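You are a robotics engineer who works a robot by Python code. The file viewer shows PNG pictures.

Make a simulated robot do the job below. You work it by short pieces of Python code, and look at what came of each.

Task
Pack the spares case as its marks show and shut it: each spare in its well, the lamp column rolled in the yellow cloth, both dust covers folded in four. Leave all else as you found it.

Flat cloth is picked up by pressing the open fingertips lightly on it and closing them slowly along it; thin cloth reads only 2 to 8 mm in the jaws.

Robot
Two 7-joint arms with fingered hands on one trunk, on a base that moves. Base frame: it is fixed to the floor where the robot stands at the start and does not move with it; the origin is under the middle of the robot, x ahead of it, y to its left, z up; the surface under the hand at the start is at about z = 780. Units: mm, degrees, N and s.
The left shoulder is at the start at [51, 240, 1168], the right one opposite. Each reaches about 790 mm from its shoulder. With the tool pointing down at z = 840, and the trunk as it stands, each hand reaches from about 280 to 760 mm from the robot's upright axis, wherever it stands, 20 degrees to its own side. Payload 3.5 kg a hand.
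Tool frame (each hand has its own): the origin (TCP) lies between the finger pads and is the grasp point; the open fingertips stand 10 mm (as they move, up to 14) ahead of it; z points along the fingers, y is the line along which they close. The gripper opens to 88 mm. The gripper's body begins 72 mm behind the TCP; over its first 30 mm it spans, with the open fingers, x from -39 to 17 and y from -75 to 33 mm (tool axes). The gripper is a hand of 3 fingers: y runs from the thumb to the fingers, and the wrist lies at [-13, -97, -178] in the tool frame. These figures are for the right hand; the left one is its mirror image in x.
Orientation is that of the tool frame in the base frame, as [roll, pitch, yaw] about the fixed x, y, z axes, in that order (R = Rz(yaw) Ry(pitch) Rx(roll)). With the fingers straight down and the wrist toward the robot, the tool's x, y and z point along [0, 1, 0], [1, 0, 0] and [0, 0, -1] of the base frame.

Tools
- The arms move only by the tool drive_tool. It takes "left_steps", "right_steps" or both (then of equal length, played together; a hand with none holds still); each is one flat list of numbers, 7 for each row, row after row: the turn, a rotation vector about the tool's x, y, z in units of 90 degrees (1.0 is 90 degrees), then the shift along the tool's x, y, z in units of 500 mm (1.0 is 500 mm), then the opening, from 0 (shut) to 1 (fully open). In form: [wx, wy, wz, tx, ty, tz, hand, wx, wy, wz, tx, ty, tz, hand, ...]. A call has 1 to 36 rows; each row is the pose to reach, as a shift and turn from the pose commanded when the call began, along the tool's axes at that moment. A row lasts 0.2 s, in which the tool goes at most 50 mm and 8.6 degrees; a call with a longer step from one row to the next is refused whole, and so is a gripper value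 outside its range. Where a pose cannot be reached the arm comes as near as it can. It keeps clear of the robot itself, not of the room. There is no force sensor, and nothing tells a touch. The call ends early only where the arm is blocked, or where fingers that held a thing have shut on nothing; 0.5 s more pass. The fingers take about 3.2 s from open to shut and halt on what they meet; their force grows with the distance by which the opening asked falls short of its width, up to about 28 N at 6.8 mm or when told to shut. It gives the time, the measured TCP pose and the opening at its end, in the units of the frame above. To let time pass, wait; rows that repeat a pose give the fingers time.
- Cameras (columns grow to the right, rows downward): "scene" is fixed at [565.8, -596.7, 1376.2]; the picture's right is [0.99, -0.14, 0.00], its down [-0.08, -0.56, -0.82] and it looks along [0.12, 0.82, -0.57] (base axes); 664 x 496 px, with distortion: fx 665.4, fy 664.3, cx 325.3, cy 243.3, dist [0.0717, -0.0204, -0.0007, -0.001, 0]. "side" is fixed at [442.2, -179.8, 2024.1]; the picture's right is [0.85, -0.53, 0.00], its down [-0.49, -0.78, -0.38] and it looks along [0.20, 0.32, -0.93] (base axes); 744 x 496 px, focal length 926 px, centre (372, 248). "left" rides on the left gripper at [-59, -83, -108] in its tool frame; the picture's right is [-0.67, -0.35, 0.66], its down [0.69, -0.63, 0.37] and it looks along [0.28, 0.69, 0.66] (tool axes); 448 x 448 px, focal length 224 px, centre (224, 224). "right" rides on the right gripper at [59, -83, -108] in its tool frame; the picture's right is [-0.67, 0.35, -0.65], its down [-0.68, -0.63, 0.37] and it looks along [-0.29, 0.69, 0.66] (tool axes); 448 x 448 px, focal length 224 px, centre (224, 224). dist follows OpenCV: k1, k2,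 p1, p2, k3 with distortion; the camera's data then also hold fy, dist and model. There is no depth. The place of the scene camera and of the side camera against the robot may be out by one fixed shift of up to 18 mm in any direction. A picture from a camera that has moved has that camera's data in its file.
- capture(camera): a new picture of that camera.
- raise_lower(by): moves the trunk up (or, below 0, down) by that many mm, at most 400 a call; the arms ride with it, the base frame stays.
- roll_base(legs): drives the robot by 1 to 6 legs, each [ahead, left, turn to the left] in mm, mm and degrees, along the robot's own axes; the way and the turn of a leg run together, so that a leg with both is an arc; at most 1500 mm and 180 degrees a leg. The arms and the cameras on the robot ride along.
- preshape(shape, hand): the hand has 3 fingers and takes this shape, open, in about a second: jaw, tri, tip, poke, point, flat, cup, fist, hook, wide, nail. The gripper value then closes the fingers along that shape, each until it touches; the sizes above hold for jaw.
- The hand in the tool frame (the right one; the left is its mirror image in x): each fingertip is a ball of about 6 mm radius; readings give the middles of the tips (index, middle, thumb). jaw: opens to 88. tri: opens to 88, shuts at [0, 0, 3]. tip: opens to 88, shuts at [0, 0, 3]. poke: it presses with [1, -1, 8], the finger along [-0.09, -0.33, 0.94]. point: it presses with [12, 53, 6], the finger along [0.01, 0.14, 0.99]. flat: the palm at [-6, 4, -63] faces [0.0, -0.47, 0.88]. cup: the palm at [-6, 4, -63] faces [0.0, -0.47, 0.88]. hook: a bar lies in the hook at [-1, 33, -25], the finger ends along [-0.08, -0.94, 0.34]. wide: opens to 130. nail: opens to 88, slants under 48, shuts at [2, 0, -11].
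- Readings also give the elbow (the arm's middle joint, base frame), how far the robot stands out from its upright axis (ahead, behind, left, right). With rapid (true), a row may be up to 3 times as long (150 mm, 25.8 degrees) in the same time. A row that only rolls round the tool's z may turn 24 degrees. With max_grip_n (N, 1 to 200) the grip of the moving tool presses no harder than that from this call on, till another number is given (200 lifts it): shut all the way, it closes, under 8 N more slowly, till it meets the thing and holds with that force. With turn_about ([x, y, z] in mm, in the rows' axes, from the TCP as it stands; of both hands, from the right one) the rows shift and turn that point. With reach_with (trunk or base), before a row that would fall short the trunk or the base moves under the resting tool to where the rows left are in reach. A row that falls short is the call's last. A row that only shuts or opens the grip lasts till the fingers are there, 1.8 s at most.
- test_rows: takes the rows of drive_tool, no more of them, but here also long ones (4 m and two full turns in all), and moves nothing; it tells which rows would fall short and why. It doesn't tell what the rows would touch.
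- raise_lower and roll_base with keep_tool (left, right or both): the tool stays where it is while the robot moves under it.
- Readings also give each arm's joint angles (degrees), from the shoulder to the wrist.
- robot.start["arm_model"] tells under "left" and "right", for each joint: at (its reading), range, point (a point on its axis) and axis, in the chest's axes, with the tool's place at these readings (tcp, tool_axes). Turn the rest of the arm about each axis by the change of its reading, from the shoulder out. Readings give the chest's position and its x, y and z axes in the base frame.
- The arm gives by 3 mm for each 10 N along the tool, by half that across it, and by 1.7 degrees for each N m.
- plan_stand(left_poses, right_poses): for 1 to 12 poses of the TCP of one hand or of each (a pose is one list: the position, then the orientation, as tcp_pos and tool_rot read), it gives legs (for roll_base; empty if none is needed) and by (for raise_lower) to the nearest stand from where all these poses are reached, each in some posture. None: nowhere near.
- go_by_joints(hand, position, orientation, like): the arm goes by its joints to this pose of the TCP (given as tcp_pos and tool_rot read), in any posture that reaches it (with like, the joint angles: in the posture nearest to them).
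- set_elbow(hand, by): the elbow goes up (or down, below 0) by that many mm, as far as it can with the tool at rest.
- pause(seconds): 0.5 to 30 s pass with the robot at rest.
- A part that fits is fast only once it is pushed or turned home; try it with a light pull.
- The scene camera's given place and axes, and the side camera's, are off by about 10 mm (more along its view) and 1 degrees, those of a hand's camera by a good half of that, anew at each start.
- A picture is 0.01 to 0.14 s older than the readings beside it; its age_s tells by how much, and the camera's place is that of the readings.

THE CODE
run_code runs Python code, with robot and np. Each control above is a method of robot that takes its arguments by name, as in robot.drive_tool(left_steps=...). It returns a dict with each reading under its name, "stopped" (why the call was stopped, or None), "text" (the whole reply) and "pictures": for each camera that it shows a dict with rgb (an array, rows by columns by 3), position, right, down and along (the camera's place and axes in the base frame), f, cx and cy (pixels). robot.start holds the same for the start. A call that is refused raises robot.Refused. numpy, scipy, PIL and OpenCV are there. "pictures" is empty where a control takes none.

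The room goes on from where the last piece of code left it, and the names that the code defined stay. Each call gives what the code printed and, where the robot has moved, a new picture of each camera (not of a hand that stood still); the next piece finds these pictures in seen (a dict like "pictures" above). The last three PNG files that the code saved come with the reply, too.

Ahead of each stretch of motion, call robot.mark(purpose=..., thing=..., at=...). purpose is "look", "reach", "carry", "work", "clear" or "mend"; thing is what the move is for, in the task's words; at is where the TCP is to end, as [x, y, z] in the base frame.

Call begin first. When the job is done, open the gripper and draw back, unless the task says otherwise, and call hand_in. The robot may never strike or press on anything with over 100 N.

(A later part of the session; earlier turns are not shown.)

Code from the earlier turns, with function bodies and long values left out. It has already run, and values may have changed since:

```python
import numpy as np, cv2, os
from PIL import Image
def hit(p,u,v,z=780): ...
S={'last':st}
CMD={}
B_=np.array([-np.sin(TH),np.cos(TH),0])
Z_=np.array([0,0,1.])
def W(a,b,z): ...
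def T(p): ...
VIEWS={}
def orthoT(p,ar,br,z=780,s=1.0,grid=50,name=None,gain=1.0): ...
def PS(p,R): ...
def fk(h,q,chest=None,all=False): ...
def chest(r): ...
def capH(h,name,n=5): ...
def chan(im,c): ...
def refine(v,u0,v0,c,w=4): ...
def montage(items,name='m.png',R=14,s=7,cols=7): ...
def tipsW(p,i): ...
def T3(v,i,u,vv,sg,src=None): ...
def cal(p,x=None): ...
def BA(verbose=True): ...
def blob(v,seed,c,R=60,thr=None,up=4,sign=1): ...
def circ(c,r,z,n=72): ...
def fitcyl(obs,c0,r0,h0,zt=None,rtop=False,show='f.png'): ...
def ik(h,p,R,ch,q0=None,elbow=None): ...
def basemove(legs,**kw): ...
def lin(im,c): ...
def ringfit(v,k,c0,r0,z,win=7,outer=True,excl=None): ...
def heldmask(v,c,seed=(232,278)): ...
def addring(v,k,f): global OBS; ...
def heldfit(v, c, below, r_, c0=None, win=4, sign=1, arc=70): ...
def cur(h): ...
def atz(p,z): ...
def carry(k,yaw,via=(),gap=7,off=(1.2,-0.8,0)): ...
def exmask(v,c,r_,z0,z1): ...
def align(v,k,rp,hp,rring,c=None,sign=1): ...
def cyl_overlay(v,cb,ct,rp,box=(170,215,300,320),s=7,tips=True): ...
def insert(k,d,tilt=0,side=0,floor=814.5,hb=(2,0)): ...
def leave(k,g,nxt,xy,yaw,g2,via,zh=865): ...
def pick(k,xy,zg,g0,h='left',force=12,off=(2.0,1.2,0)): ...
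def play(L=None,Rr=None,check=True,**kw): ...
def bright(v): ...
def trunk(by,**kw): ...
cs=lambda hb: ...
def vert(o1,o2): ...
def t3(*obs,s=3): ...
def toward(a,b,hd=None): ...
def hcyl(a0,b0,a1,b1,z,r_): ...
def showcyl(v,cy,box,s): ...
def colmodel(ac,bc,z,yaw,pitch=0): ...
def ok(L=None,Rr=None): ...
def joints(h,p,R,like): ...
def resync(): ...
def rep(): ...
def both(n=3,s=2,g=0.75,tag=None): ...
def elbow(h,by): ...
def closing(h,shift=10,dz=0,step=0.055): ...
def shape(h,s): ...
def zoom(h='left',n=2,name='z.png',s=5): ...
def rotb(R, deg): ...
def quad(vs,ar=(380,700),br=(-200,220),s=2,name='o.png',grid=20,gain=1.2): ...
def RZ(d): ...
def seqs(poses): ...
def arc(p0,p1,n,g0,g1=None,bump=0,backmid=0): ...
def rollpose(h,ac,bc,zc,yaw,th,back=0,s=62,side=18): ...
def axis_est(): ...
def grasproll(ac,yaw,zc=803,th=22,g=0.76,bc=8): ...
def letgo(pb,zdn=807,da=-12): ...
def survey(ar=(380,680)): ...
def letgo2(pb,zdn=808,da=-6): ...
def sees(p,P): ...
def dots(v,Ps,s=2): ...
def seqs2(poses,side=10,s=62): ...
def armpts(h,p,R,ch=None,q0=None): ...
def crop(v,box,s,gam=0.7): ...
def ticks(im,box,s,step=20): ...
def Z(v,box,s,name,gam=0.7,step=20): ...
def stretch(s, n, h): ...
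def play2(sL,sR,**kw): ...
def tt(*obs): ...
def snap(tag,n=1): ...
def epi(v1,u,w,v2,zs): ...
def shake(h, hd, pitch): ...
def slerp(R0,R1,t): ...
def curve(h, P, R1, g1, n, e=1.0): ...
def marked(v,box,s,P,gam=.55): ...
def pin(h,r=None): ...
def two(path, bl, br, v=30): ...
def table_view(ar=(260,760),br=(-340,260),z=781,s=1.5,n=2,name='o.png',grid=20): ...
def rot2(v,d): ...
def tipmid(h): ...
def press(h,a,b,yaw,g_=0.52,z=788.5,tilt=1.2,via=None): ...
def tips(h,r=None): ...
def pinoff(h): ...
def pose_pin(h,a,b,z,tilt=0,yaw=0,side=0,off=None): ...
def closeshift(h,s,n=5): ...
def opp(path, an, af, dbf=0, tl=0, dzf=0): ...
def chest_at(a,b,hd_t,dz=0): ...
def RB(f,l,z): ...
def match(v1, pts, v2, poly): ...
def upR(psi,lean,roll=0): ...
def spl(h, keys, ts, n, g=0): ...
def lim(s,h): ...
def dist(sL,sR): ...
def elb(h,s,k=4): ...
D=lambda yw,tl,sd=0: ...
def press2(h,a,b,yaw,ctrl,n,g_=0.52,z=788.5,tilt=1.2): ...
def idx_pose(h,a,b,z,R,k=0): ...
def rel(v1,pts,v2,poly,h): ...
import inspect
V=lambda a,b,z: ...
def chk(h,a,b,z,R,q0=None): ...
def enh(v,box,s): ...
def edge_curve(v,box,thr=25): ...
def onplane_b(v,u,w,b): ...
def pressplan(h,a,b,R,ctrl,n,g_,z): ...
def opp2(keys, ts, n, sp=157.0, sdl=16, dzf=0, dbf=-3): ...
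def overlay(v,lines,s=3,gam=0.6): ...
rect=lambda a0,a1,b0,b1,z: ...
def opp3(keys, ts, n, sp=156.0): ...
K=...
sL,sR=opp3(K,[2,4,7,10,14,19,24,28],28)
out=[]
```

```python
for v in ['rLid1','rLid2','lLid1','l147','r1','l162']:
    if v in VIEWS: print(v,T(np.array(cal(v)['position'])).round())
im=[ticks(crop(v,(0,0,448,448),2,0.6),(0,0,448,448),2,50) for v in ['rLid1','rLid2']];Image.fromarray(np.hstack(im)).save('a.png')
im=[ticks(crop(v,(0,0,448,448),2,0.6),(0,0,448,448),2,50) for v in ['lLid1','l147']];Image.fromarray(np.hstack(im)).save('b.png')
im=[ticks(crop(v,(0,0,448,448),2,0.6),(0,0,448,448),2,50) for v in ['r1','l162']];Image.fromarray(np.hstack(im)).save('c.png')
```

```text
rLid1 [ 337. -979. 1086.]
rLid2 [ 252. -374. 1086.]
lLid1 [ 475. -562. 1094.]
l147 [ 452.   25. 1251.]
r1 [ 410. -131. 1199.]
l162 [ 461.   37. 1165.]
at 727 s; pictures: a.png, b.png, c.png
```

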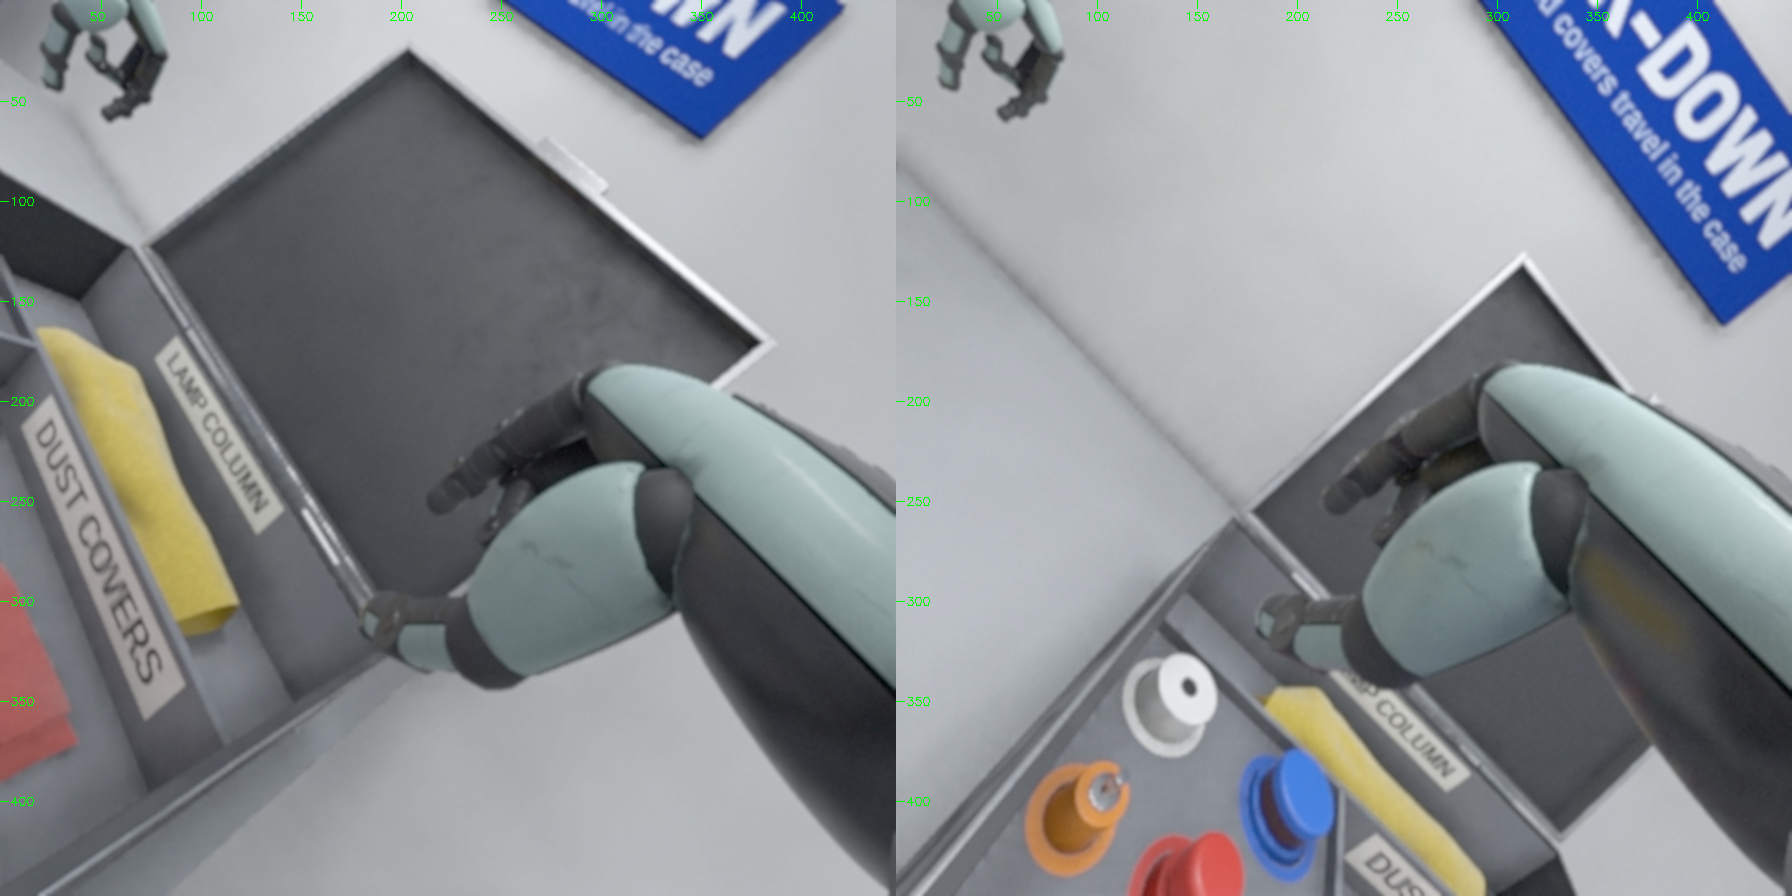

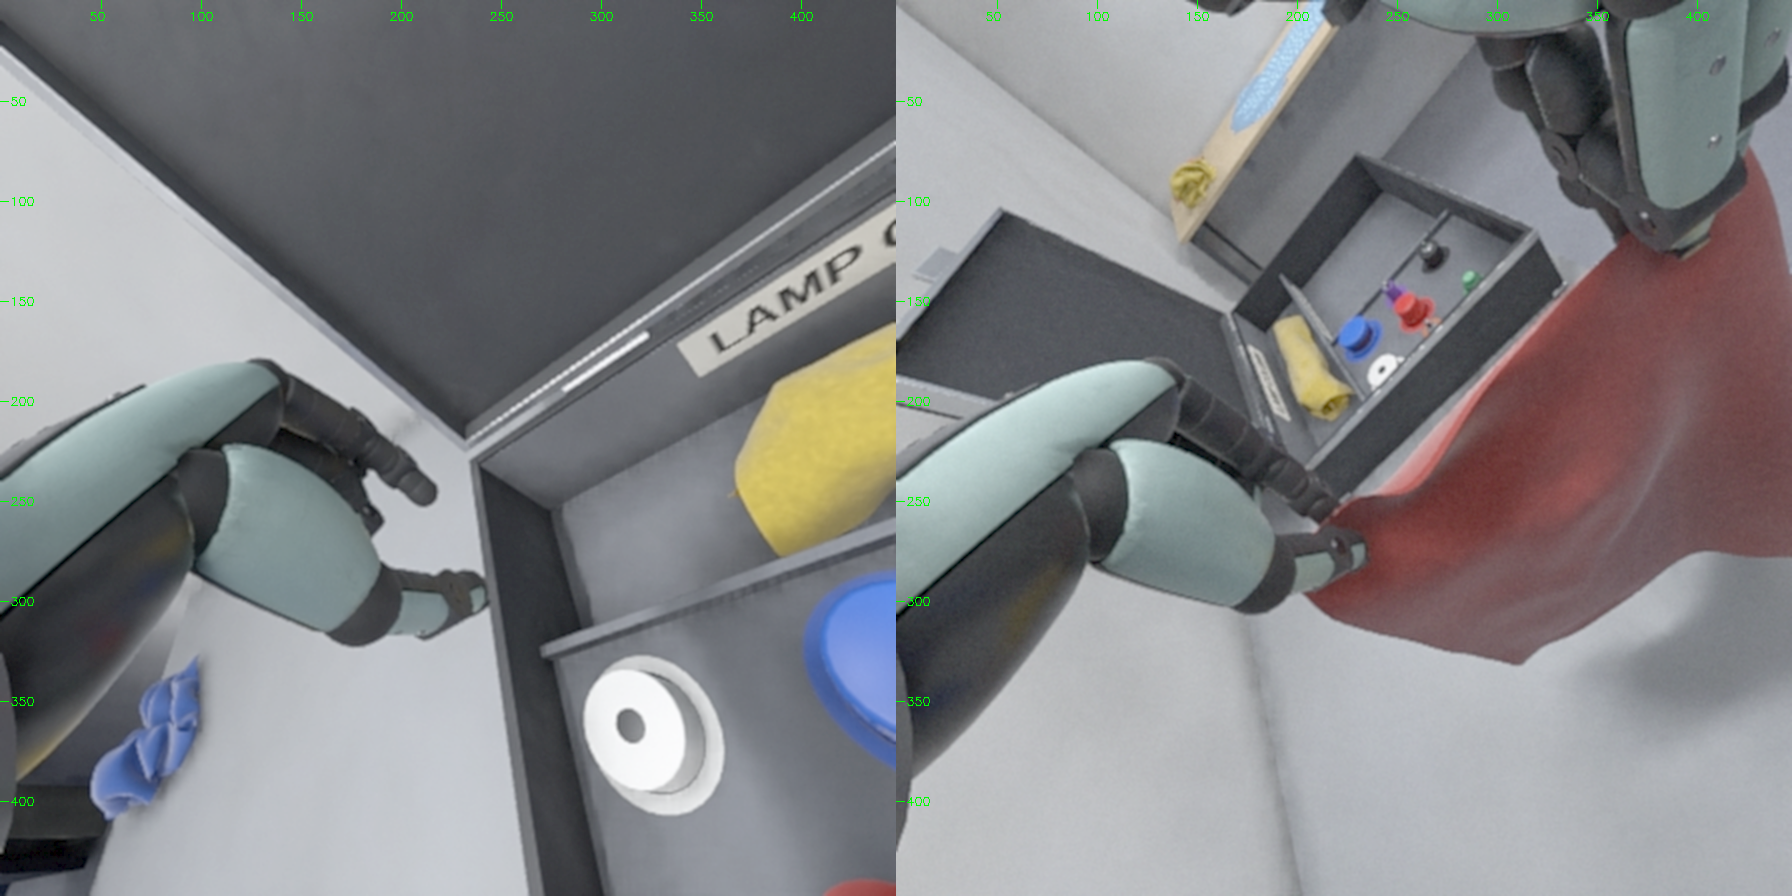

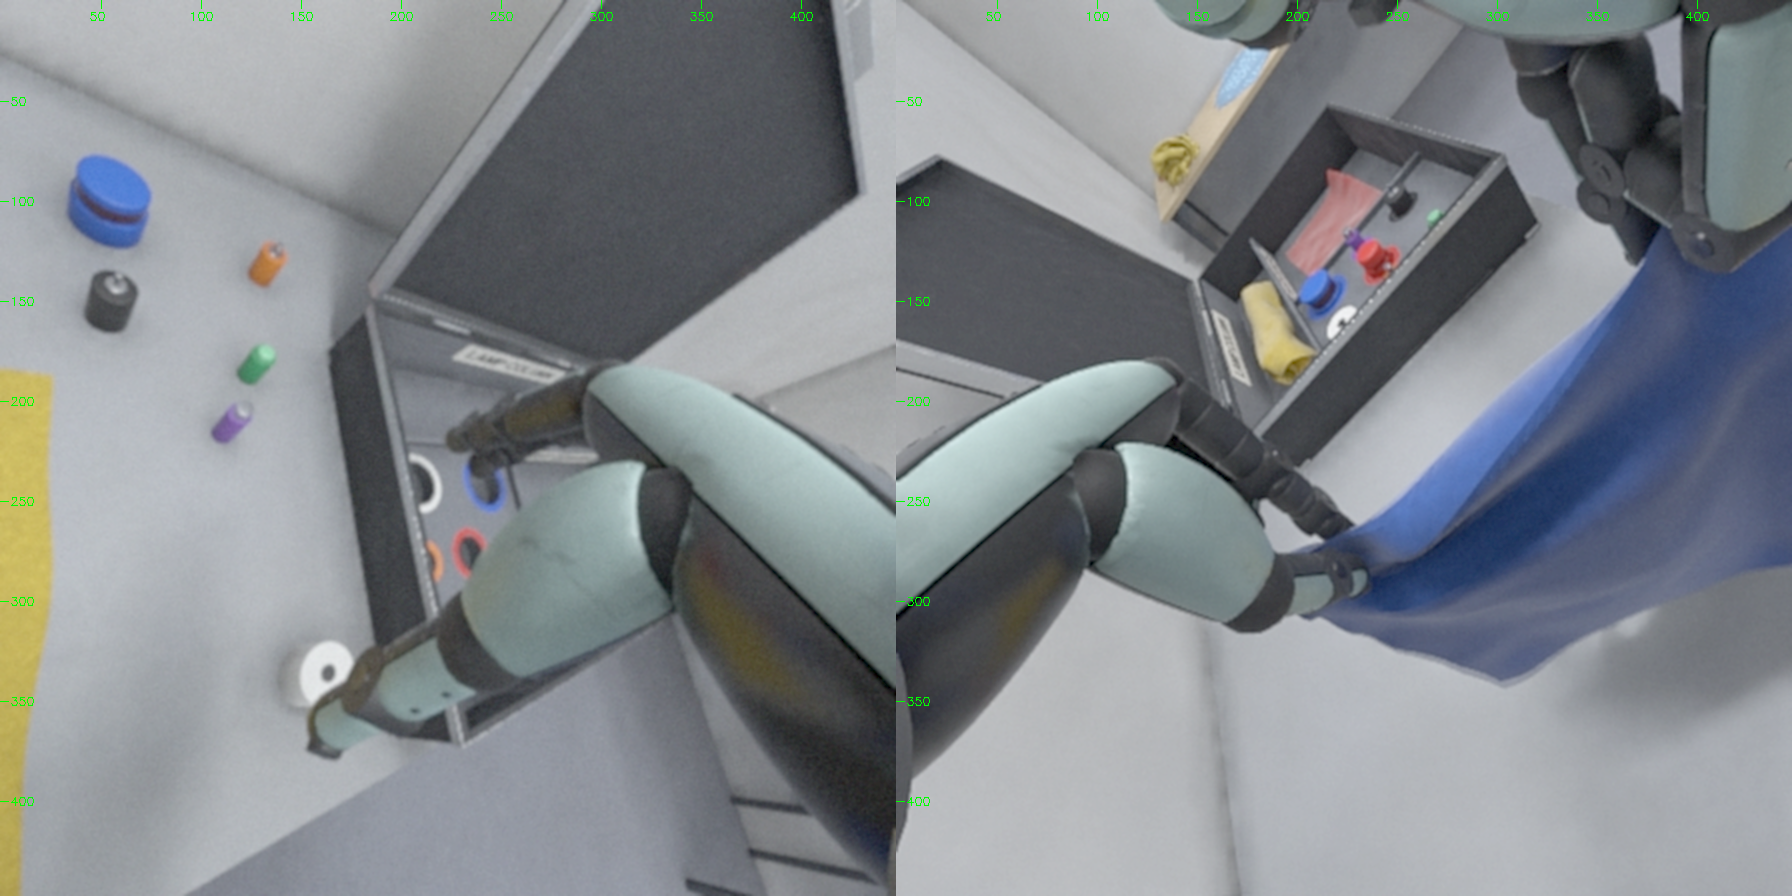

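```python
Z('rLid1',(250,55,320,115),12,'a.png',0.9,10)
a=ticks(crop('l147',(0,95,70,165),10,0.9),(0,95,70,165),10,10);b=ticks(crop('r1',(385,0,448,70),10,0.9),(385,0,448,70),10,10)
Image.fromarray(np.hstack([a,b])).save('b.png')
print('top left');tt(('rLid1',204,23),('rLid2',313.5,126))
print('top right');tt(('rLid1',388,170.5),('l147',52,103),('r1',433,96),('l162',22,76.5))
print('hinge left');tt(('rLid1',70,123),('rLid2',175,256),('lLid1',232,221))
print('hinge right');tt(('rLid2',333,421),('l147',163,156))
```

```text
top left
[ 780.6 -406.2 1300.6] [[0.8, -1.4], [-1.4, 1.1]]
top right
[ 774.7 -962.2 1301.7] [[-1.6, 0.9], [-0.5, -0.2], [-0.8, 1.9], [-1.8, -0.5]]
hinge left
[ 705.8 -413.   894.7] [[1.4, -0.9], [-1.1, 0.4], [1.5, 0.2]]
hinge right
[ 711.8 -978.6  893.9] [[-0.2, 0.0], [-0.1, -0.1]]
at 727 s; pictures: a.png, b.png
```

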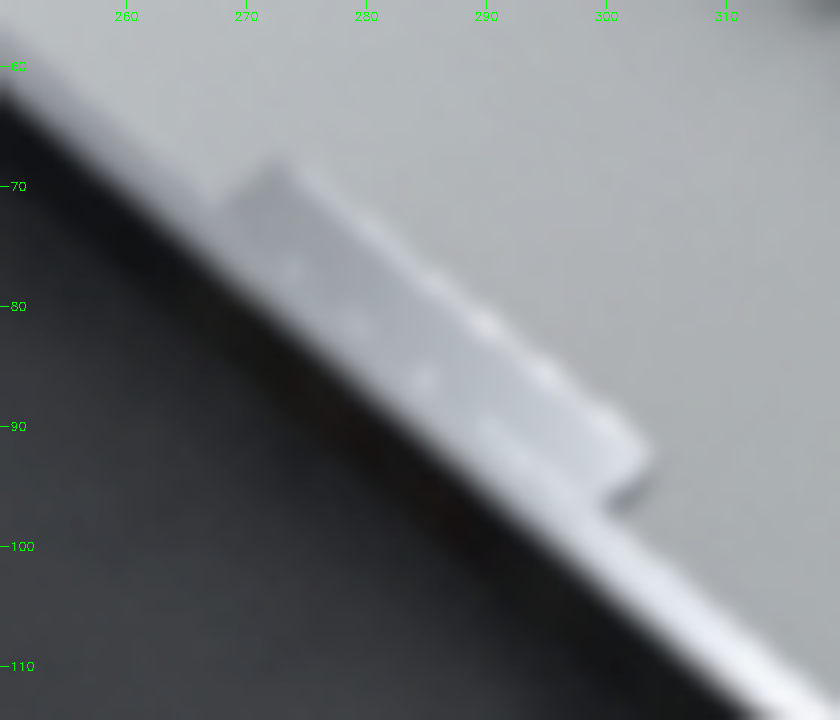

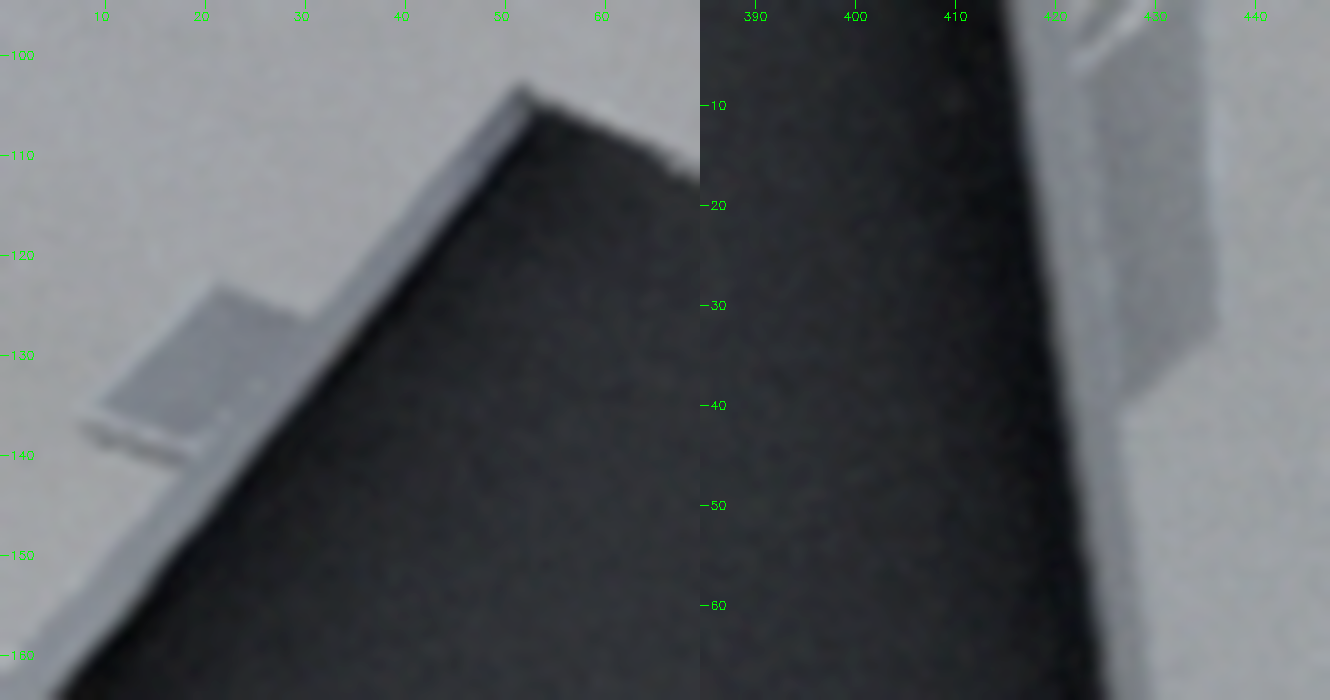

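```python
print('tab top right');tt(('rLid1',304,92.5),('l147',21.7,122.7),('r1',436.3,32))
print('tab top left');tt(('rLid1',273,67.5),('l147',8.5,135.5))
print('tab base right');tt(('rLid1',299.5,96.5),('l147',30.5,126.5),('r1',427,40))
print('tab base left');tt(('l147',19.5,139.5),('r1',422.5,6))
Z('r1',(170,0,330,190),6,'a.png',0.8,10)
Z('l162',(0,150,140,230),8,'b.png',0.8,10)
Z('lLid1',(200,130,360,260),7,'c.png',0.8,10)
```

```text
tab top right
[ 791.5 -732.5 1324. ] [[-0.5, 0.2], [-1.2, 0.2], [-0.2, 1.5]]
tab top left
[ 790.5 -636.  1323.2] [[-0.2, 0.2], [-0.2, -0.2]]
tab base right
[ 789.  -733.7 1308.4] [[-1.4, 1.2], [-2.2, -0.6], [-0.1, 1.7]]
tab base left
[ 774.5 -612.  1302.7] [[-0.4, -0.5], [-0.9, 0.3]]
at 727 s; pictures: a.png, b.png, c.png
```

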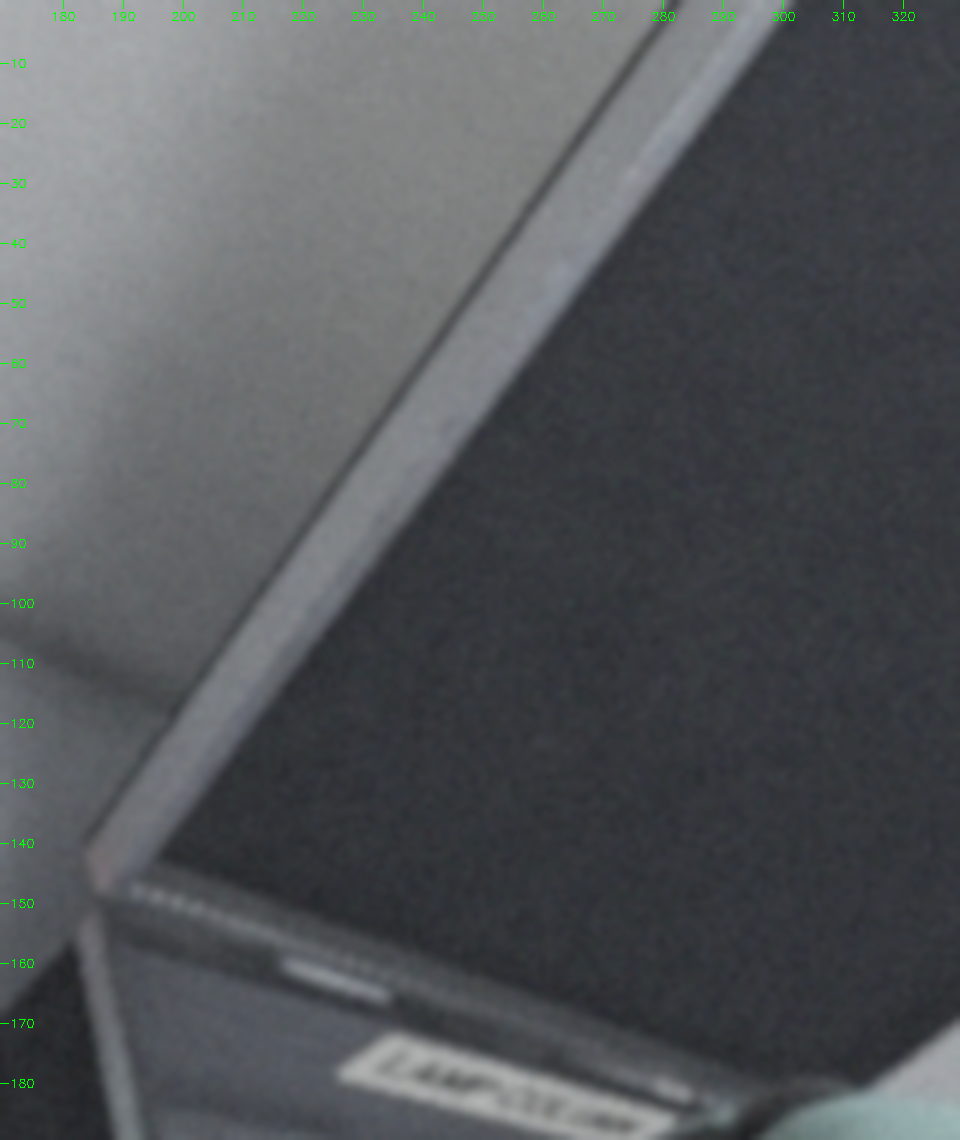

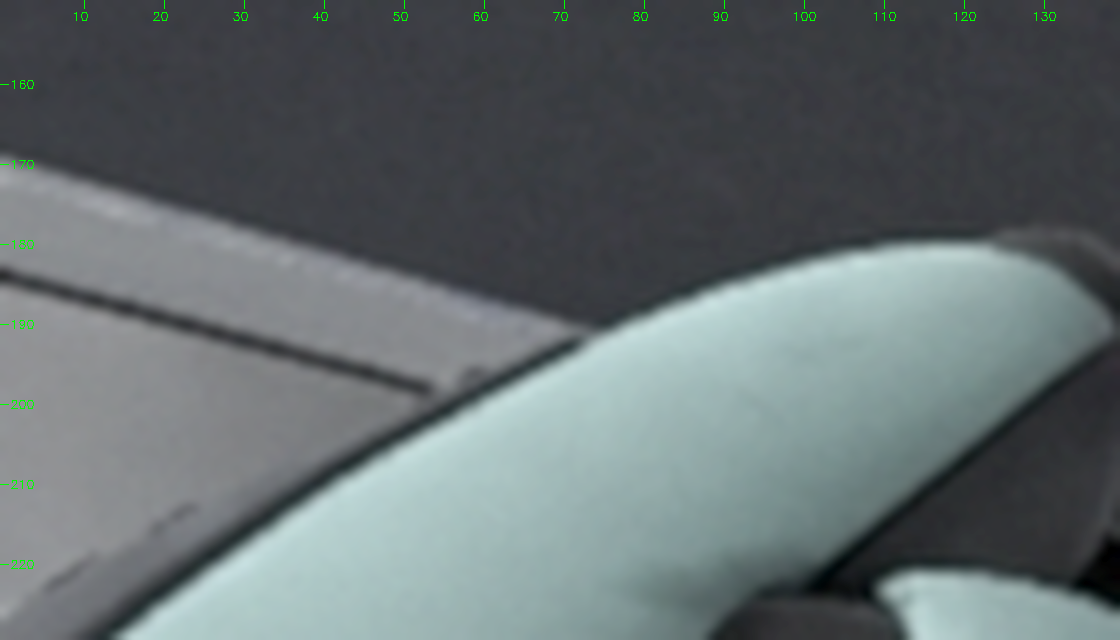

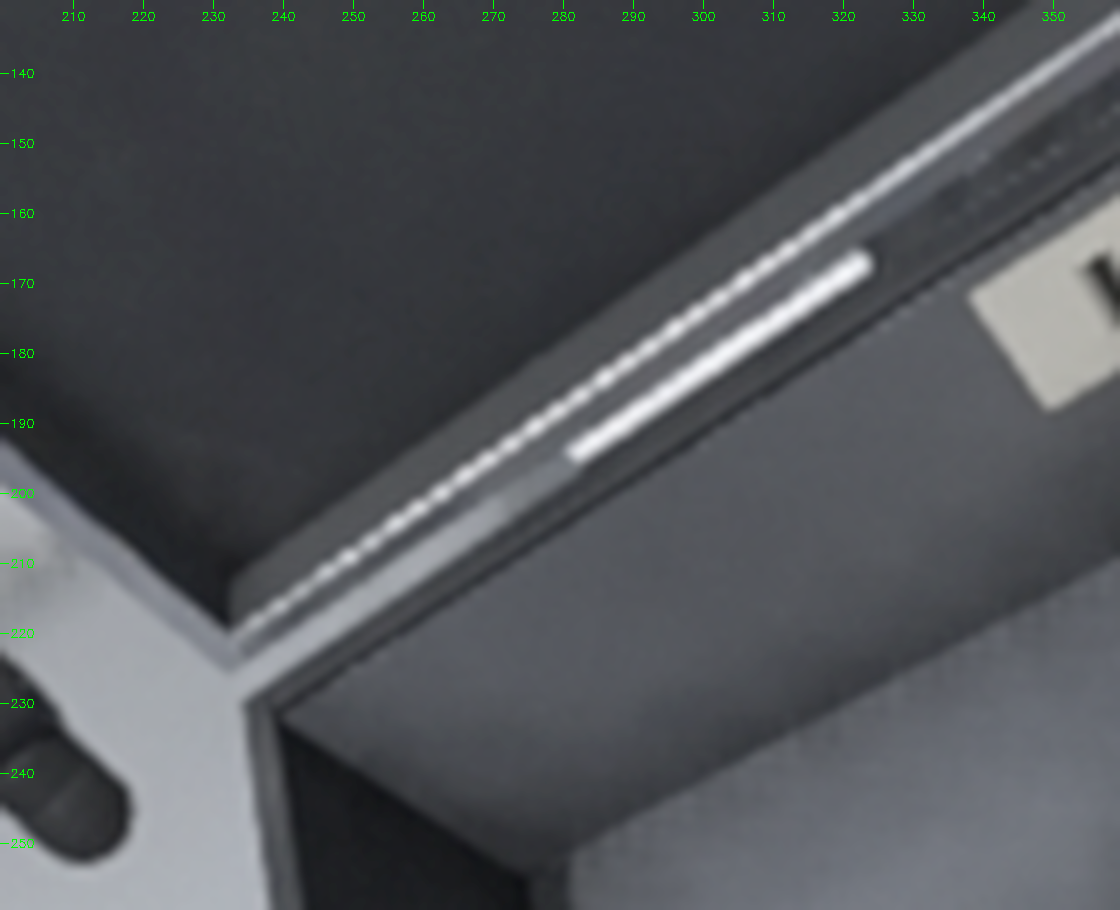

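```python
print(T(np.array(cal('r167')['position'])),T(np.array(cal('r166')['position'])),T(np.array(cal('r169')['position'])))
Z('r167',(0,60,300,420),3,'a.png',0.7,20)
Z('r166',(0,280,140,420),7,'b.png',0.6,10)
Z('r169',(0,130,240,420),4,'c.png',0.6,10)
```

```text
[ 282.33 -763.21  919.72] [ 271.15 -977.55 1119.18] [ 282.12 -838.18 1079.72]
at 727 s; pictures: a.png, b.png, c.png
```

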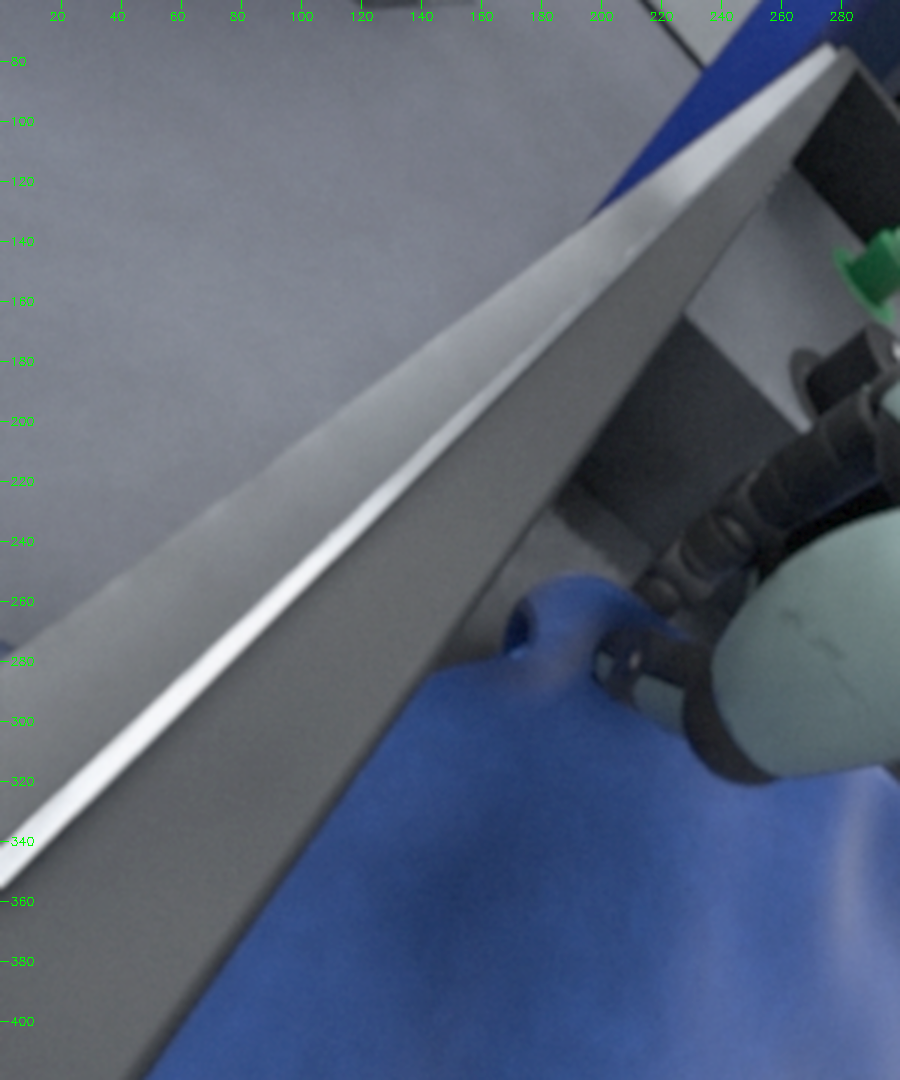

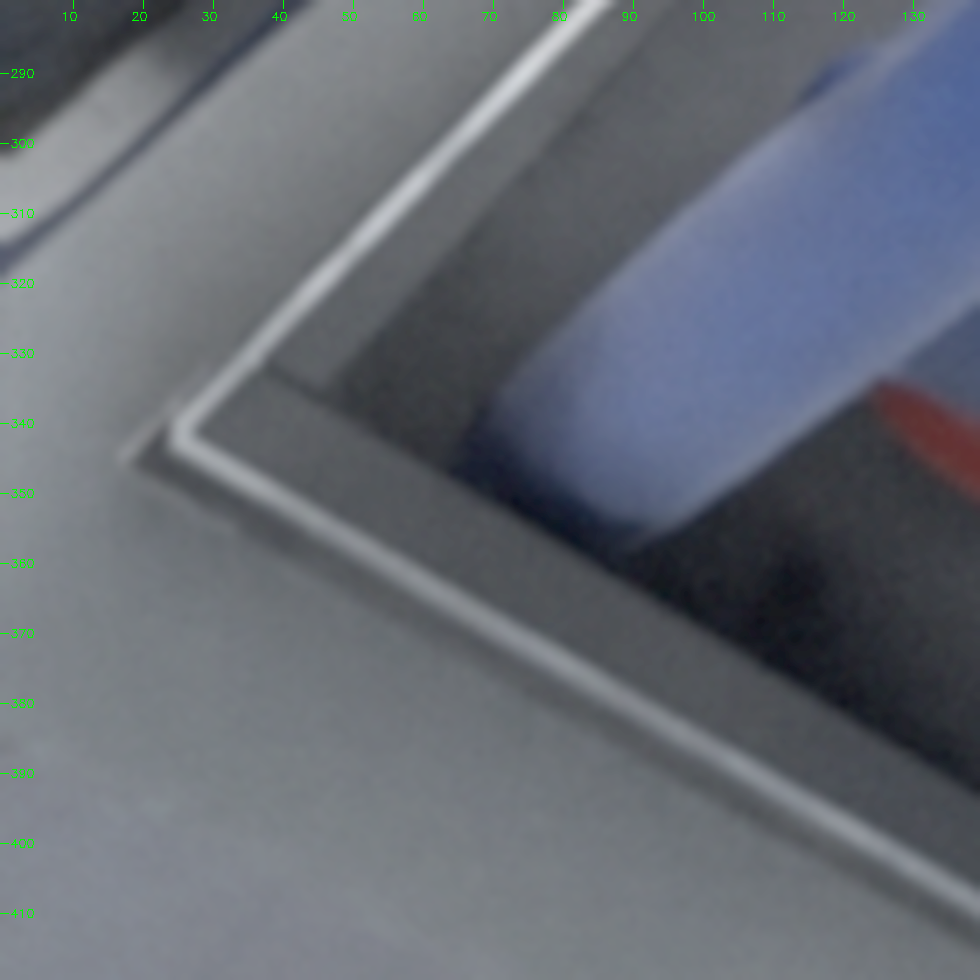

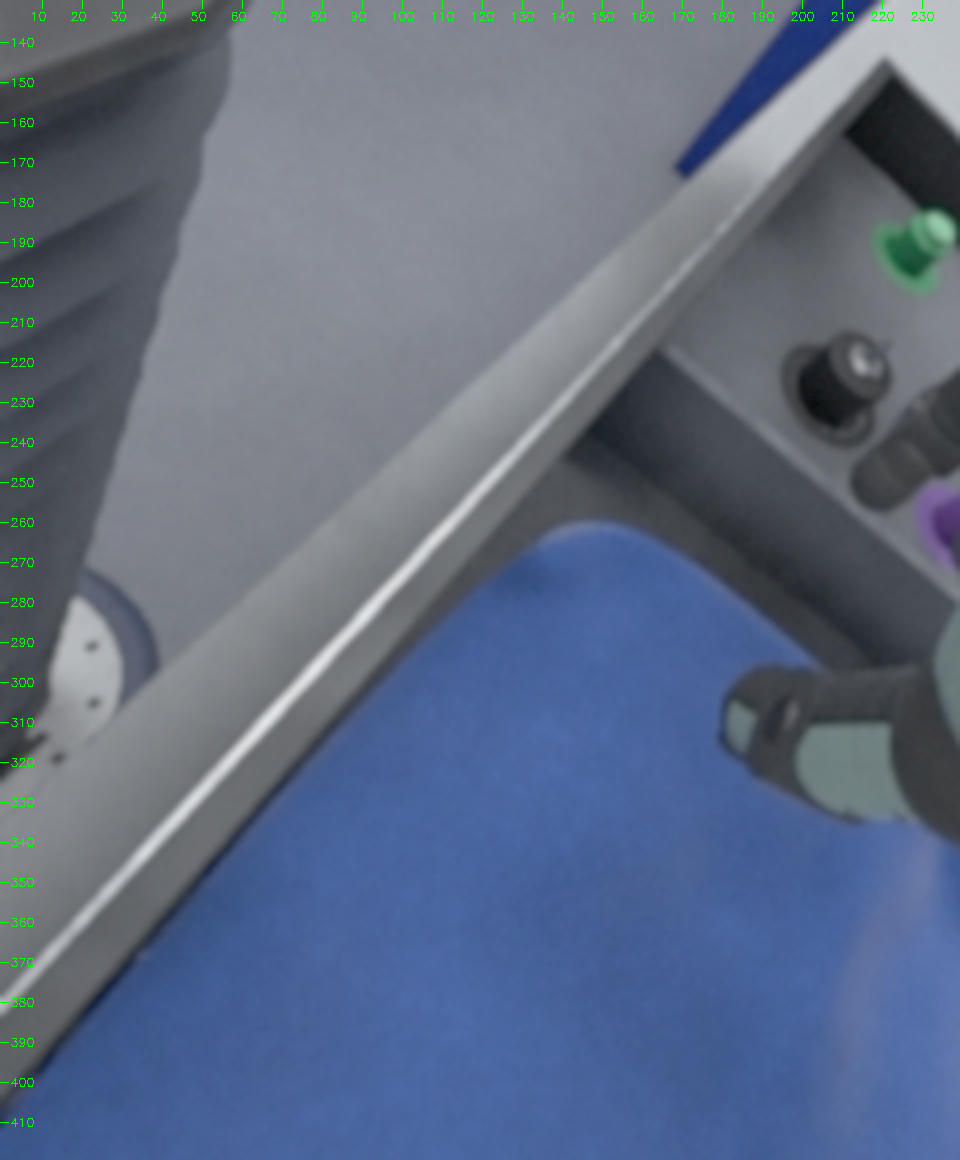

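```python
print('outer',[T(hit(cal('r167'),u,w,886)).round(1).tolist() for u,w in [(0,342),(100,247),(200,152)]])
print('inner',[T(hit(cal('r167'),u,w,886)).round(1).tolist() for u,w in [(48,419),(148,277),(228,165)]])
print('outer',[T(hit(cal('r169'),u,w,886)).round(1).tolist() for u,w in [(0,379),(100,272),(180,185),(220.5,144)]])
print('outer',[T(hit(cal('r166'),u,w,886)).round(1).tolist() for u,w in [(23.5,342),(83,280),(139,413)]])
tt(('r166',23.5,342),('l169',299,8))
print('front-left');tt(('r169',220.5,144),('r167',280,75),('l162',303,77))
print('left pin');tt(('lLid1',281,194.5),('r1',216.5,160),('rLid2',198,286.5));tt(('lLid1',323,167),('r1',234,166))
print('back-left outer');tt(('lLid1',234.5,230),('r1',184,151),('rLid2',168.5,257))
```

```text
outer [[279.7, -759.2, 886.0], [279.7, -744.8, 886.0], [279.8, -703.0, 886.0]]
inner [[288.2, -762.4, 886.0], [288.2, -744.0, 886.0], [288.8, -696.1, 886.0]]
outer [[280.0, -828.0, 886.0], [280.4, -749.3, 886.0], [279.9, -593.7, 886.0], [283.2, -411.2, 886.0]]
outer [[279.9, -963.7, 886.0], [279.7, -907.9, 886.0], [389.3, -966.6, 886.0]]
[ 279.7 -963.4  883.1] [[-0.2, -0.4], [-0.2, 0.3]]
front-left
[ 282.2 -405.   883. ] [[-0.5, -0.3], [1.0, 2.3], [0.5, -1.1]]
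left pin
[ 704.7 -494.4  887.5] [[0.4, -1.6], [0.2, 0.9], [-0.7, -0.9]]
[ 702.9 -553.7  888. ] [[-0.9, -1.4], [-0.3, 0.8]]
back-left outer
[ 704.3 -403.9  884. ] [[-0.6, -1.9], [0.7, 1.0], [-1.4, -0.3]]
at 727 s; pictures: none, as the robot has not moved
```

```python
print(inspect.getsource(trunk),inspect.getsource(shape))
robot.mark(purpose='reach',thing='spares case lid',at=W(785,-670,1300).tolist())
r=trunk(120)
r=shape('jaw','left') if 'shape' in inspect.signature(shape).parameters or list(inspect.signature(shape).parameters)[0]!='h' else shape('left','jaw')
print(T(pin('left')),T(pin('right')),S['last']['left_fingertips'],T(np.array(S['last']['chest position'])))
k=both(3,g=0.6)
```

```text
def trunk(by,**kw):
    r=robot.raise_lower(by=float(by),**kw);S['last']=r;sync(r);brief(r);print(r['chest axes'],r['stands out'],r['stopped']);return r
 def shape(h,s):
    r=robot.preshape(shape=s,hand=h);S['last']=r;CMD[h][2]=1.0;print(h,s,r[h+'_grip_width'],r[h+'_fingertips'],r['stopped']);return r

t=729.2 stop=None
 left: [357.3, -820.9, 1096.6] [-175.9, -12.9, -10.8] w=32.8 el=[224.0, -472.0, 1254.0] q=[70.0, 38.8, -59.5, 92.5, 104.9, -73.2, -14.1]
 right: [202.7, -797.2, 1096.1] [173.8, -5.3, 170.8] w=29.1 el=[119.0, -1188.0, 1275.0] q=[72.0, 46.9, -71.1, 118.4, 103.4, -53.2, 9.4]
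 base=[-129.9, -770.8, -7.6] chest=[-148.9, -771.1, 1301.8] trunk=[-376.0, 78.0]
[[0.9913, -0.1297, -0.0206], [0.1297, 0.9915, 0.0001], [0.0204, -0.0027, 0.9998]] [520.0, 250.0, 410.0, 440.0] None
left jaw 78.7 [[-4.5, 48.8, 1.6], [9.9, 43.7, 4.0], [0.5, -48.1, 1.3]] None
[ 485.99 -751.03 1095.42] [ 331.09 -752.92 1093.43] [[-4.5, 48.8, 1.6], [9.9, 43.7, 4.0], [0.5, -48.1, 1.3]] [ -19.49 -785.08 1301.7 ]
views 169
at 730 s; pictures: scene, right, left, side, lr.png
```

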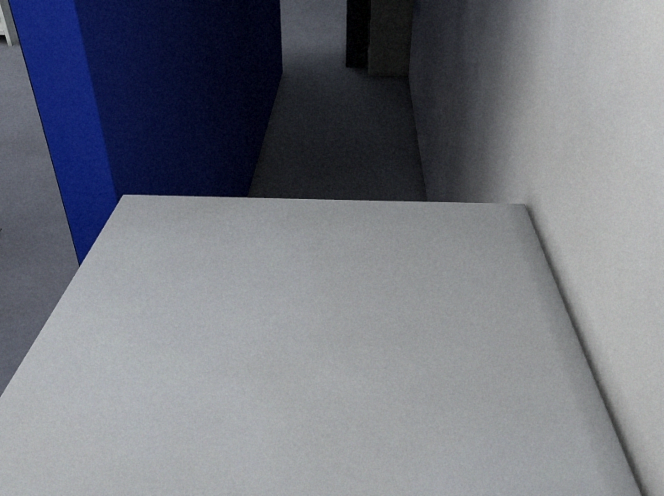

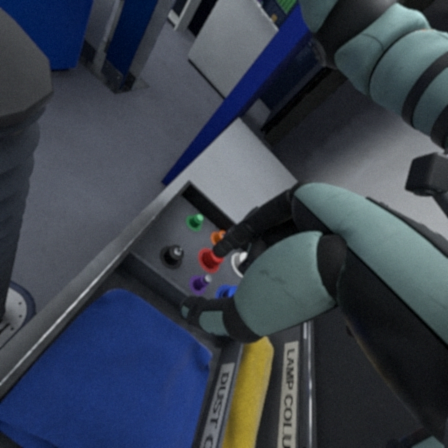

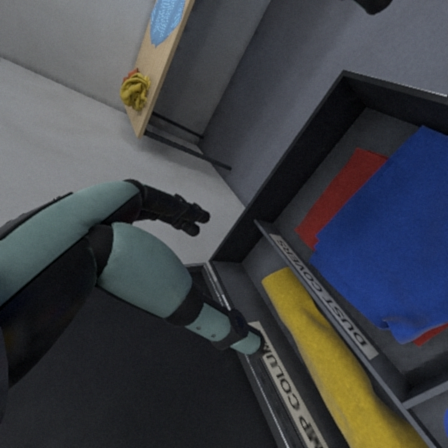

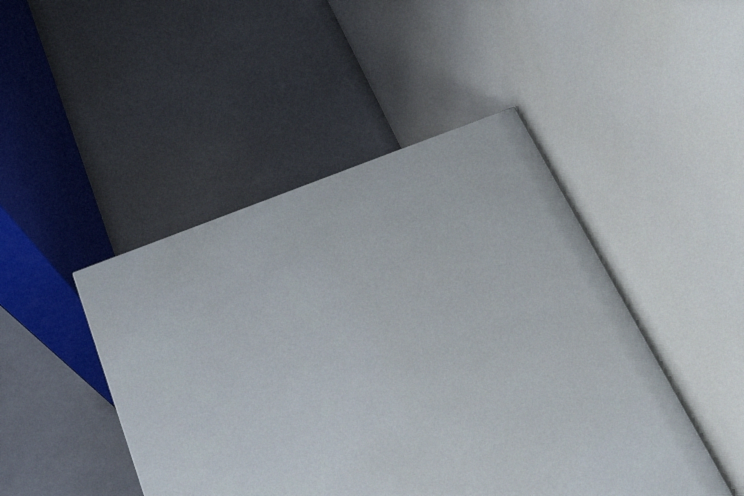

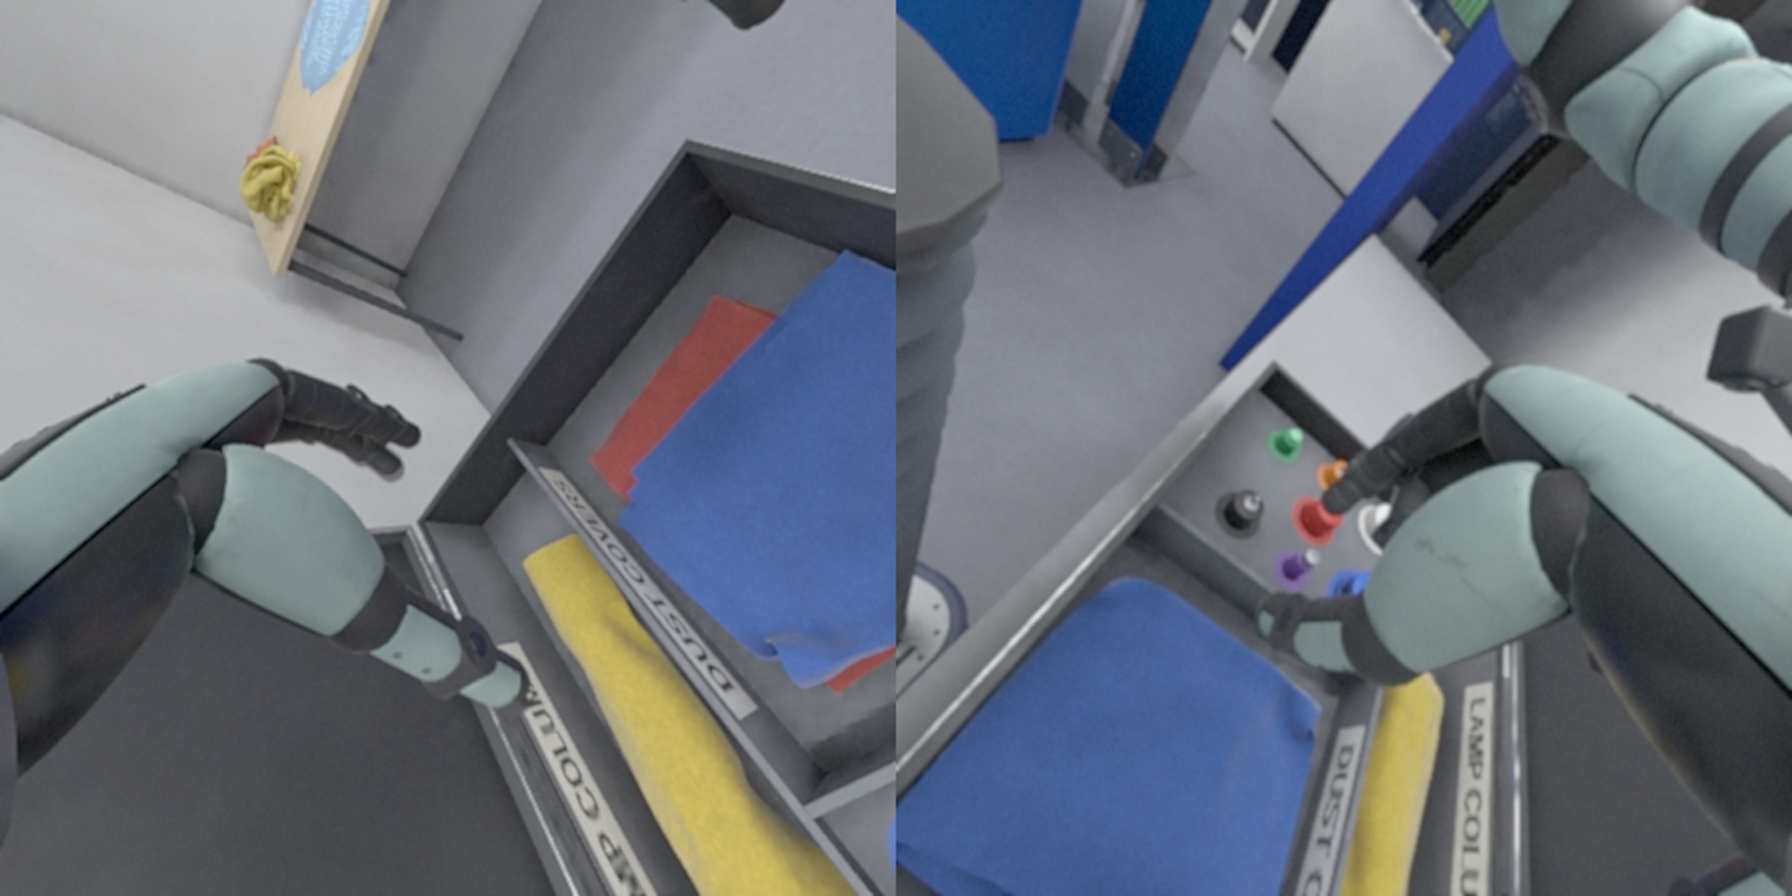

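```python
HG=np.array([704.,888.]);BT=-664
def lidpose(th,r,n,tau,off=np.array([0,0,3.]),b=None):
    # point at radius r, n mm off the lid plane toward its outside; th = lid angle (0 shut)
    t=np.radians(th);er=np.array([-np.cos(t),np.sin(t)]);en=np.array([np.sin(t),np.cos(t)])
    q=HG+er*r+en*n;R=D(0,tau,0);return W(q[0],BT if b is None else b,q[1])-R@off,R
def lidrel(P,th):
    t=np.radians(th);er=np.array([-np.cos(t),np.sin(t)]);en=np.array([np.sin(t),np.cos(t)]);d=np.array([P[0],P[2]])-HG;return round(d@er,1),round(d@en,1)
print('tab tip',lidrel((790.5,0,1323.5),100.6),'rim',lidrel((778,0,1301),100.6))
for tau in (35,40,45,50):
    for nm,(r_,n_) in (('pre',(465,-25)),('over',(452,8)),('in',(418,6))):
        p,R=lidpose(100.6,r_,n_,tau);q,e,pts=ik('left',p,R,chest(S['last']),[80,20,-20,40,20,-50,30]);print(tau,nm,T(p).round(),q.round(),round(e,1))
```

```text
tab tip (np.float64(444.0), np.float64(4.9)) rim (np.float64(419.6), np.float64(-3.2))
35 pre [ 763. -664. 1352.] [ 89.  14. -14.  37.  25. -59.  41.] 0.0
35 over [ 793. -664. 1333.] [103.  15. -87.  11.  84. -34.  41.] 8.8
35 in [ 785. -664. 1300.] [ 91.  11. -18.  22.  21. -44.  38.] 0.0
40 pre [ 763. -664. 1352.] [ 84.  14. -15.  45.  20. -57.  44.] 0.0
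40 over [ 793. -664. 1333.] [ 96.  11. -20.  13.  19. -35.  38.] 0.0
40 in [ 785. -664. 1300.] [ 84.  12. -18.  34.  15. -45.  44.] 0.0
45 pre [ 763. -664. 1352.] [ 80.  14. -15.  50.  14. -54.  46.] 0.0
45 over [ 793. -664. 1333.] [ 88.  12. -19.  30.  11. -39.  45.] 0.0
45 in [ 785. -664. 1300.] [ 80.  12. -18.  40.   7. -42.  48.] 0.0
50 pre [ 763. -664. 1352.] [ 77.  14. -15.  54.   7. -50.  48.] 0.0
50 over [ 793. -664. 1333.] [ 83.  12. -18.  36.   2. -36.  50.] 0.0
50 in [ 784. -664. 1300.] [ 77.  12. -17.  43.  -2. -38.  52.] 0.0
at 730 s; pictures: none, as the robot has not moved
```

```python
p,R=lidpose(100.6,466,-30,42)
sL=curve('left',[W(540,-710,1270),W(670,-664,1375),p],R,0.6,16,e=1.1)
sR=curve('right',[W(330,-950,1110),W(300,-1095,1100)],D(65,18,0),0.5,16)
print(lim(sL,'left'),lim(sR,'right'),ok(L=sL,Rr=sR));elb('left',sL,4);elb('right',sR,4)
```

```text
(np.float64(34.3), np.float64(6.6)) (np.float64(24.5), np.float64(1.8)) True
left 3 [ 74.  47. -52.  96.  96. -66.   6.] 0.0 [ 290. -396. 1296.] [ 456. -620. 1368.]
left 7 [ 79.  47. -48.  90.  78. -63.  28.] 0.0 [ 295. -402. 1318.] [ 471. -605. 1419.]
left 11 [ 82.  39. -46.  76.  54. -63.  52.] 0.0 [ 314. -444. 1322.] [ 509. -624. 1433.]
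left 15 [ 88.  27. -47.  50.  35. -54.  64.] 0.0 [ 330. -515. 1334.] [ 567. -651. 1421.]
right 3 [ 62.  67. -66. 130. 105. -47.   1.] 0.0 [  247. -1244.  1287.] [ 339. -973. 1261.]
right 7 [ 49.  88. -59. 135. 118. -38. -21.] 0.0 [  156. -1301.  1321.] [  313. -1069.  1258.]
right 11 [ 32. 106. -52. 134. 152. -30. -63.] 0.0 [   79. -1313.  1378.] [  283. -1156.  1250.]
right 15 [ 112.  122. -141.  128.  161.  -41.  -79.] 0.0 [    8. -1312.  1374.] [  249. -1234.  1239.]
at 730 s; pictures: scene, side
```

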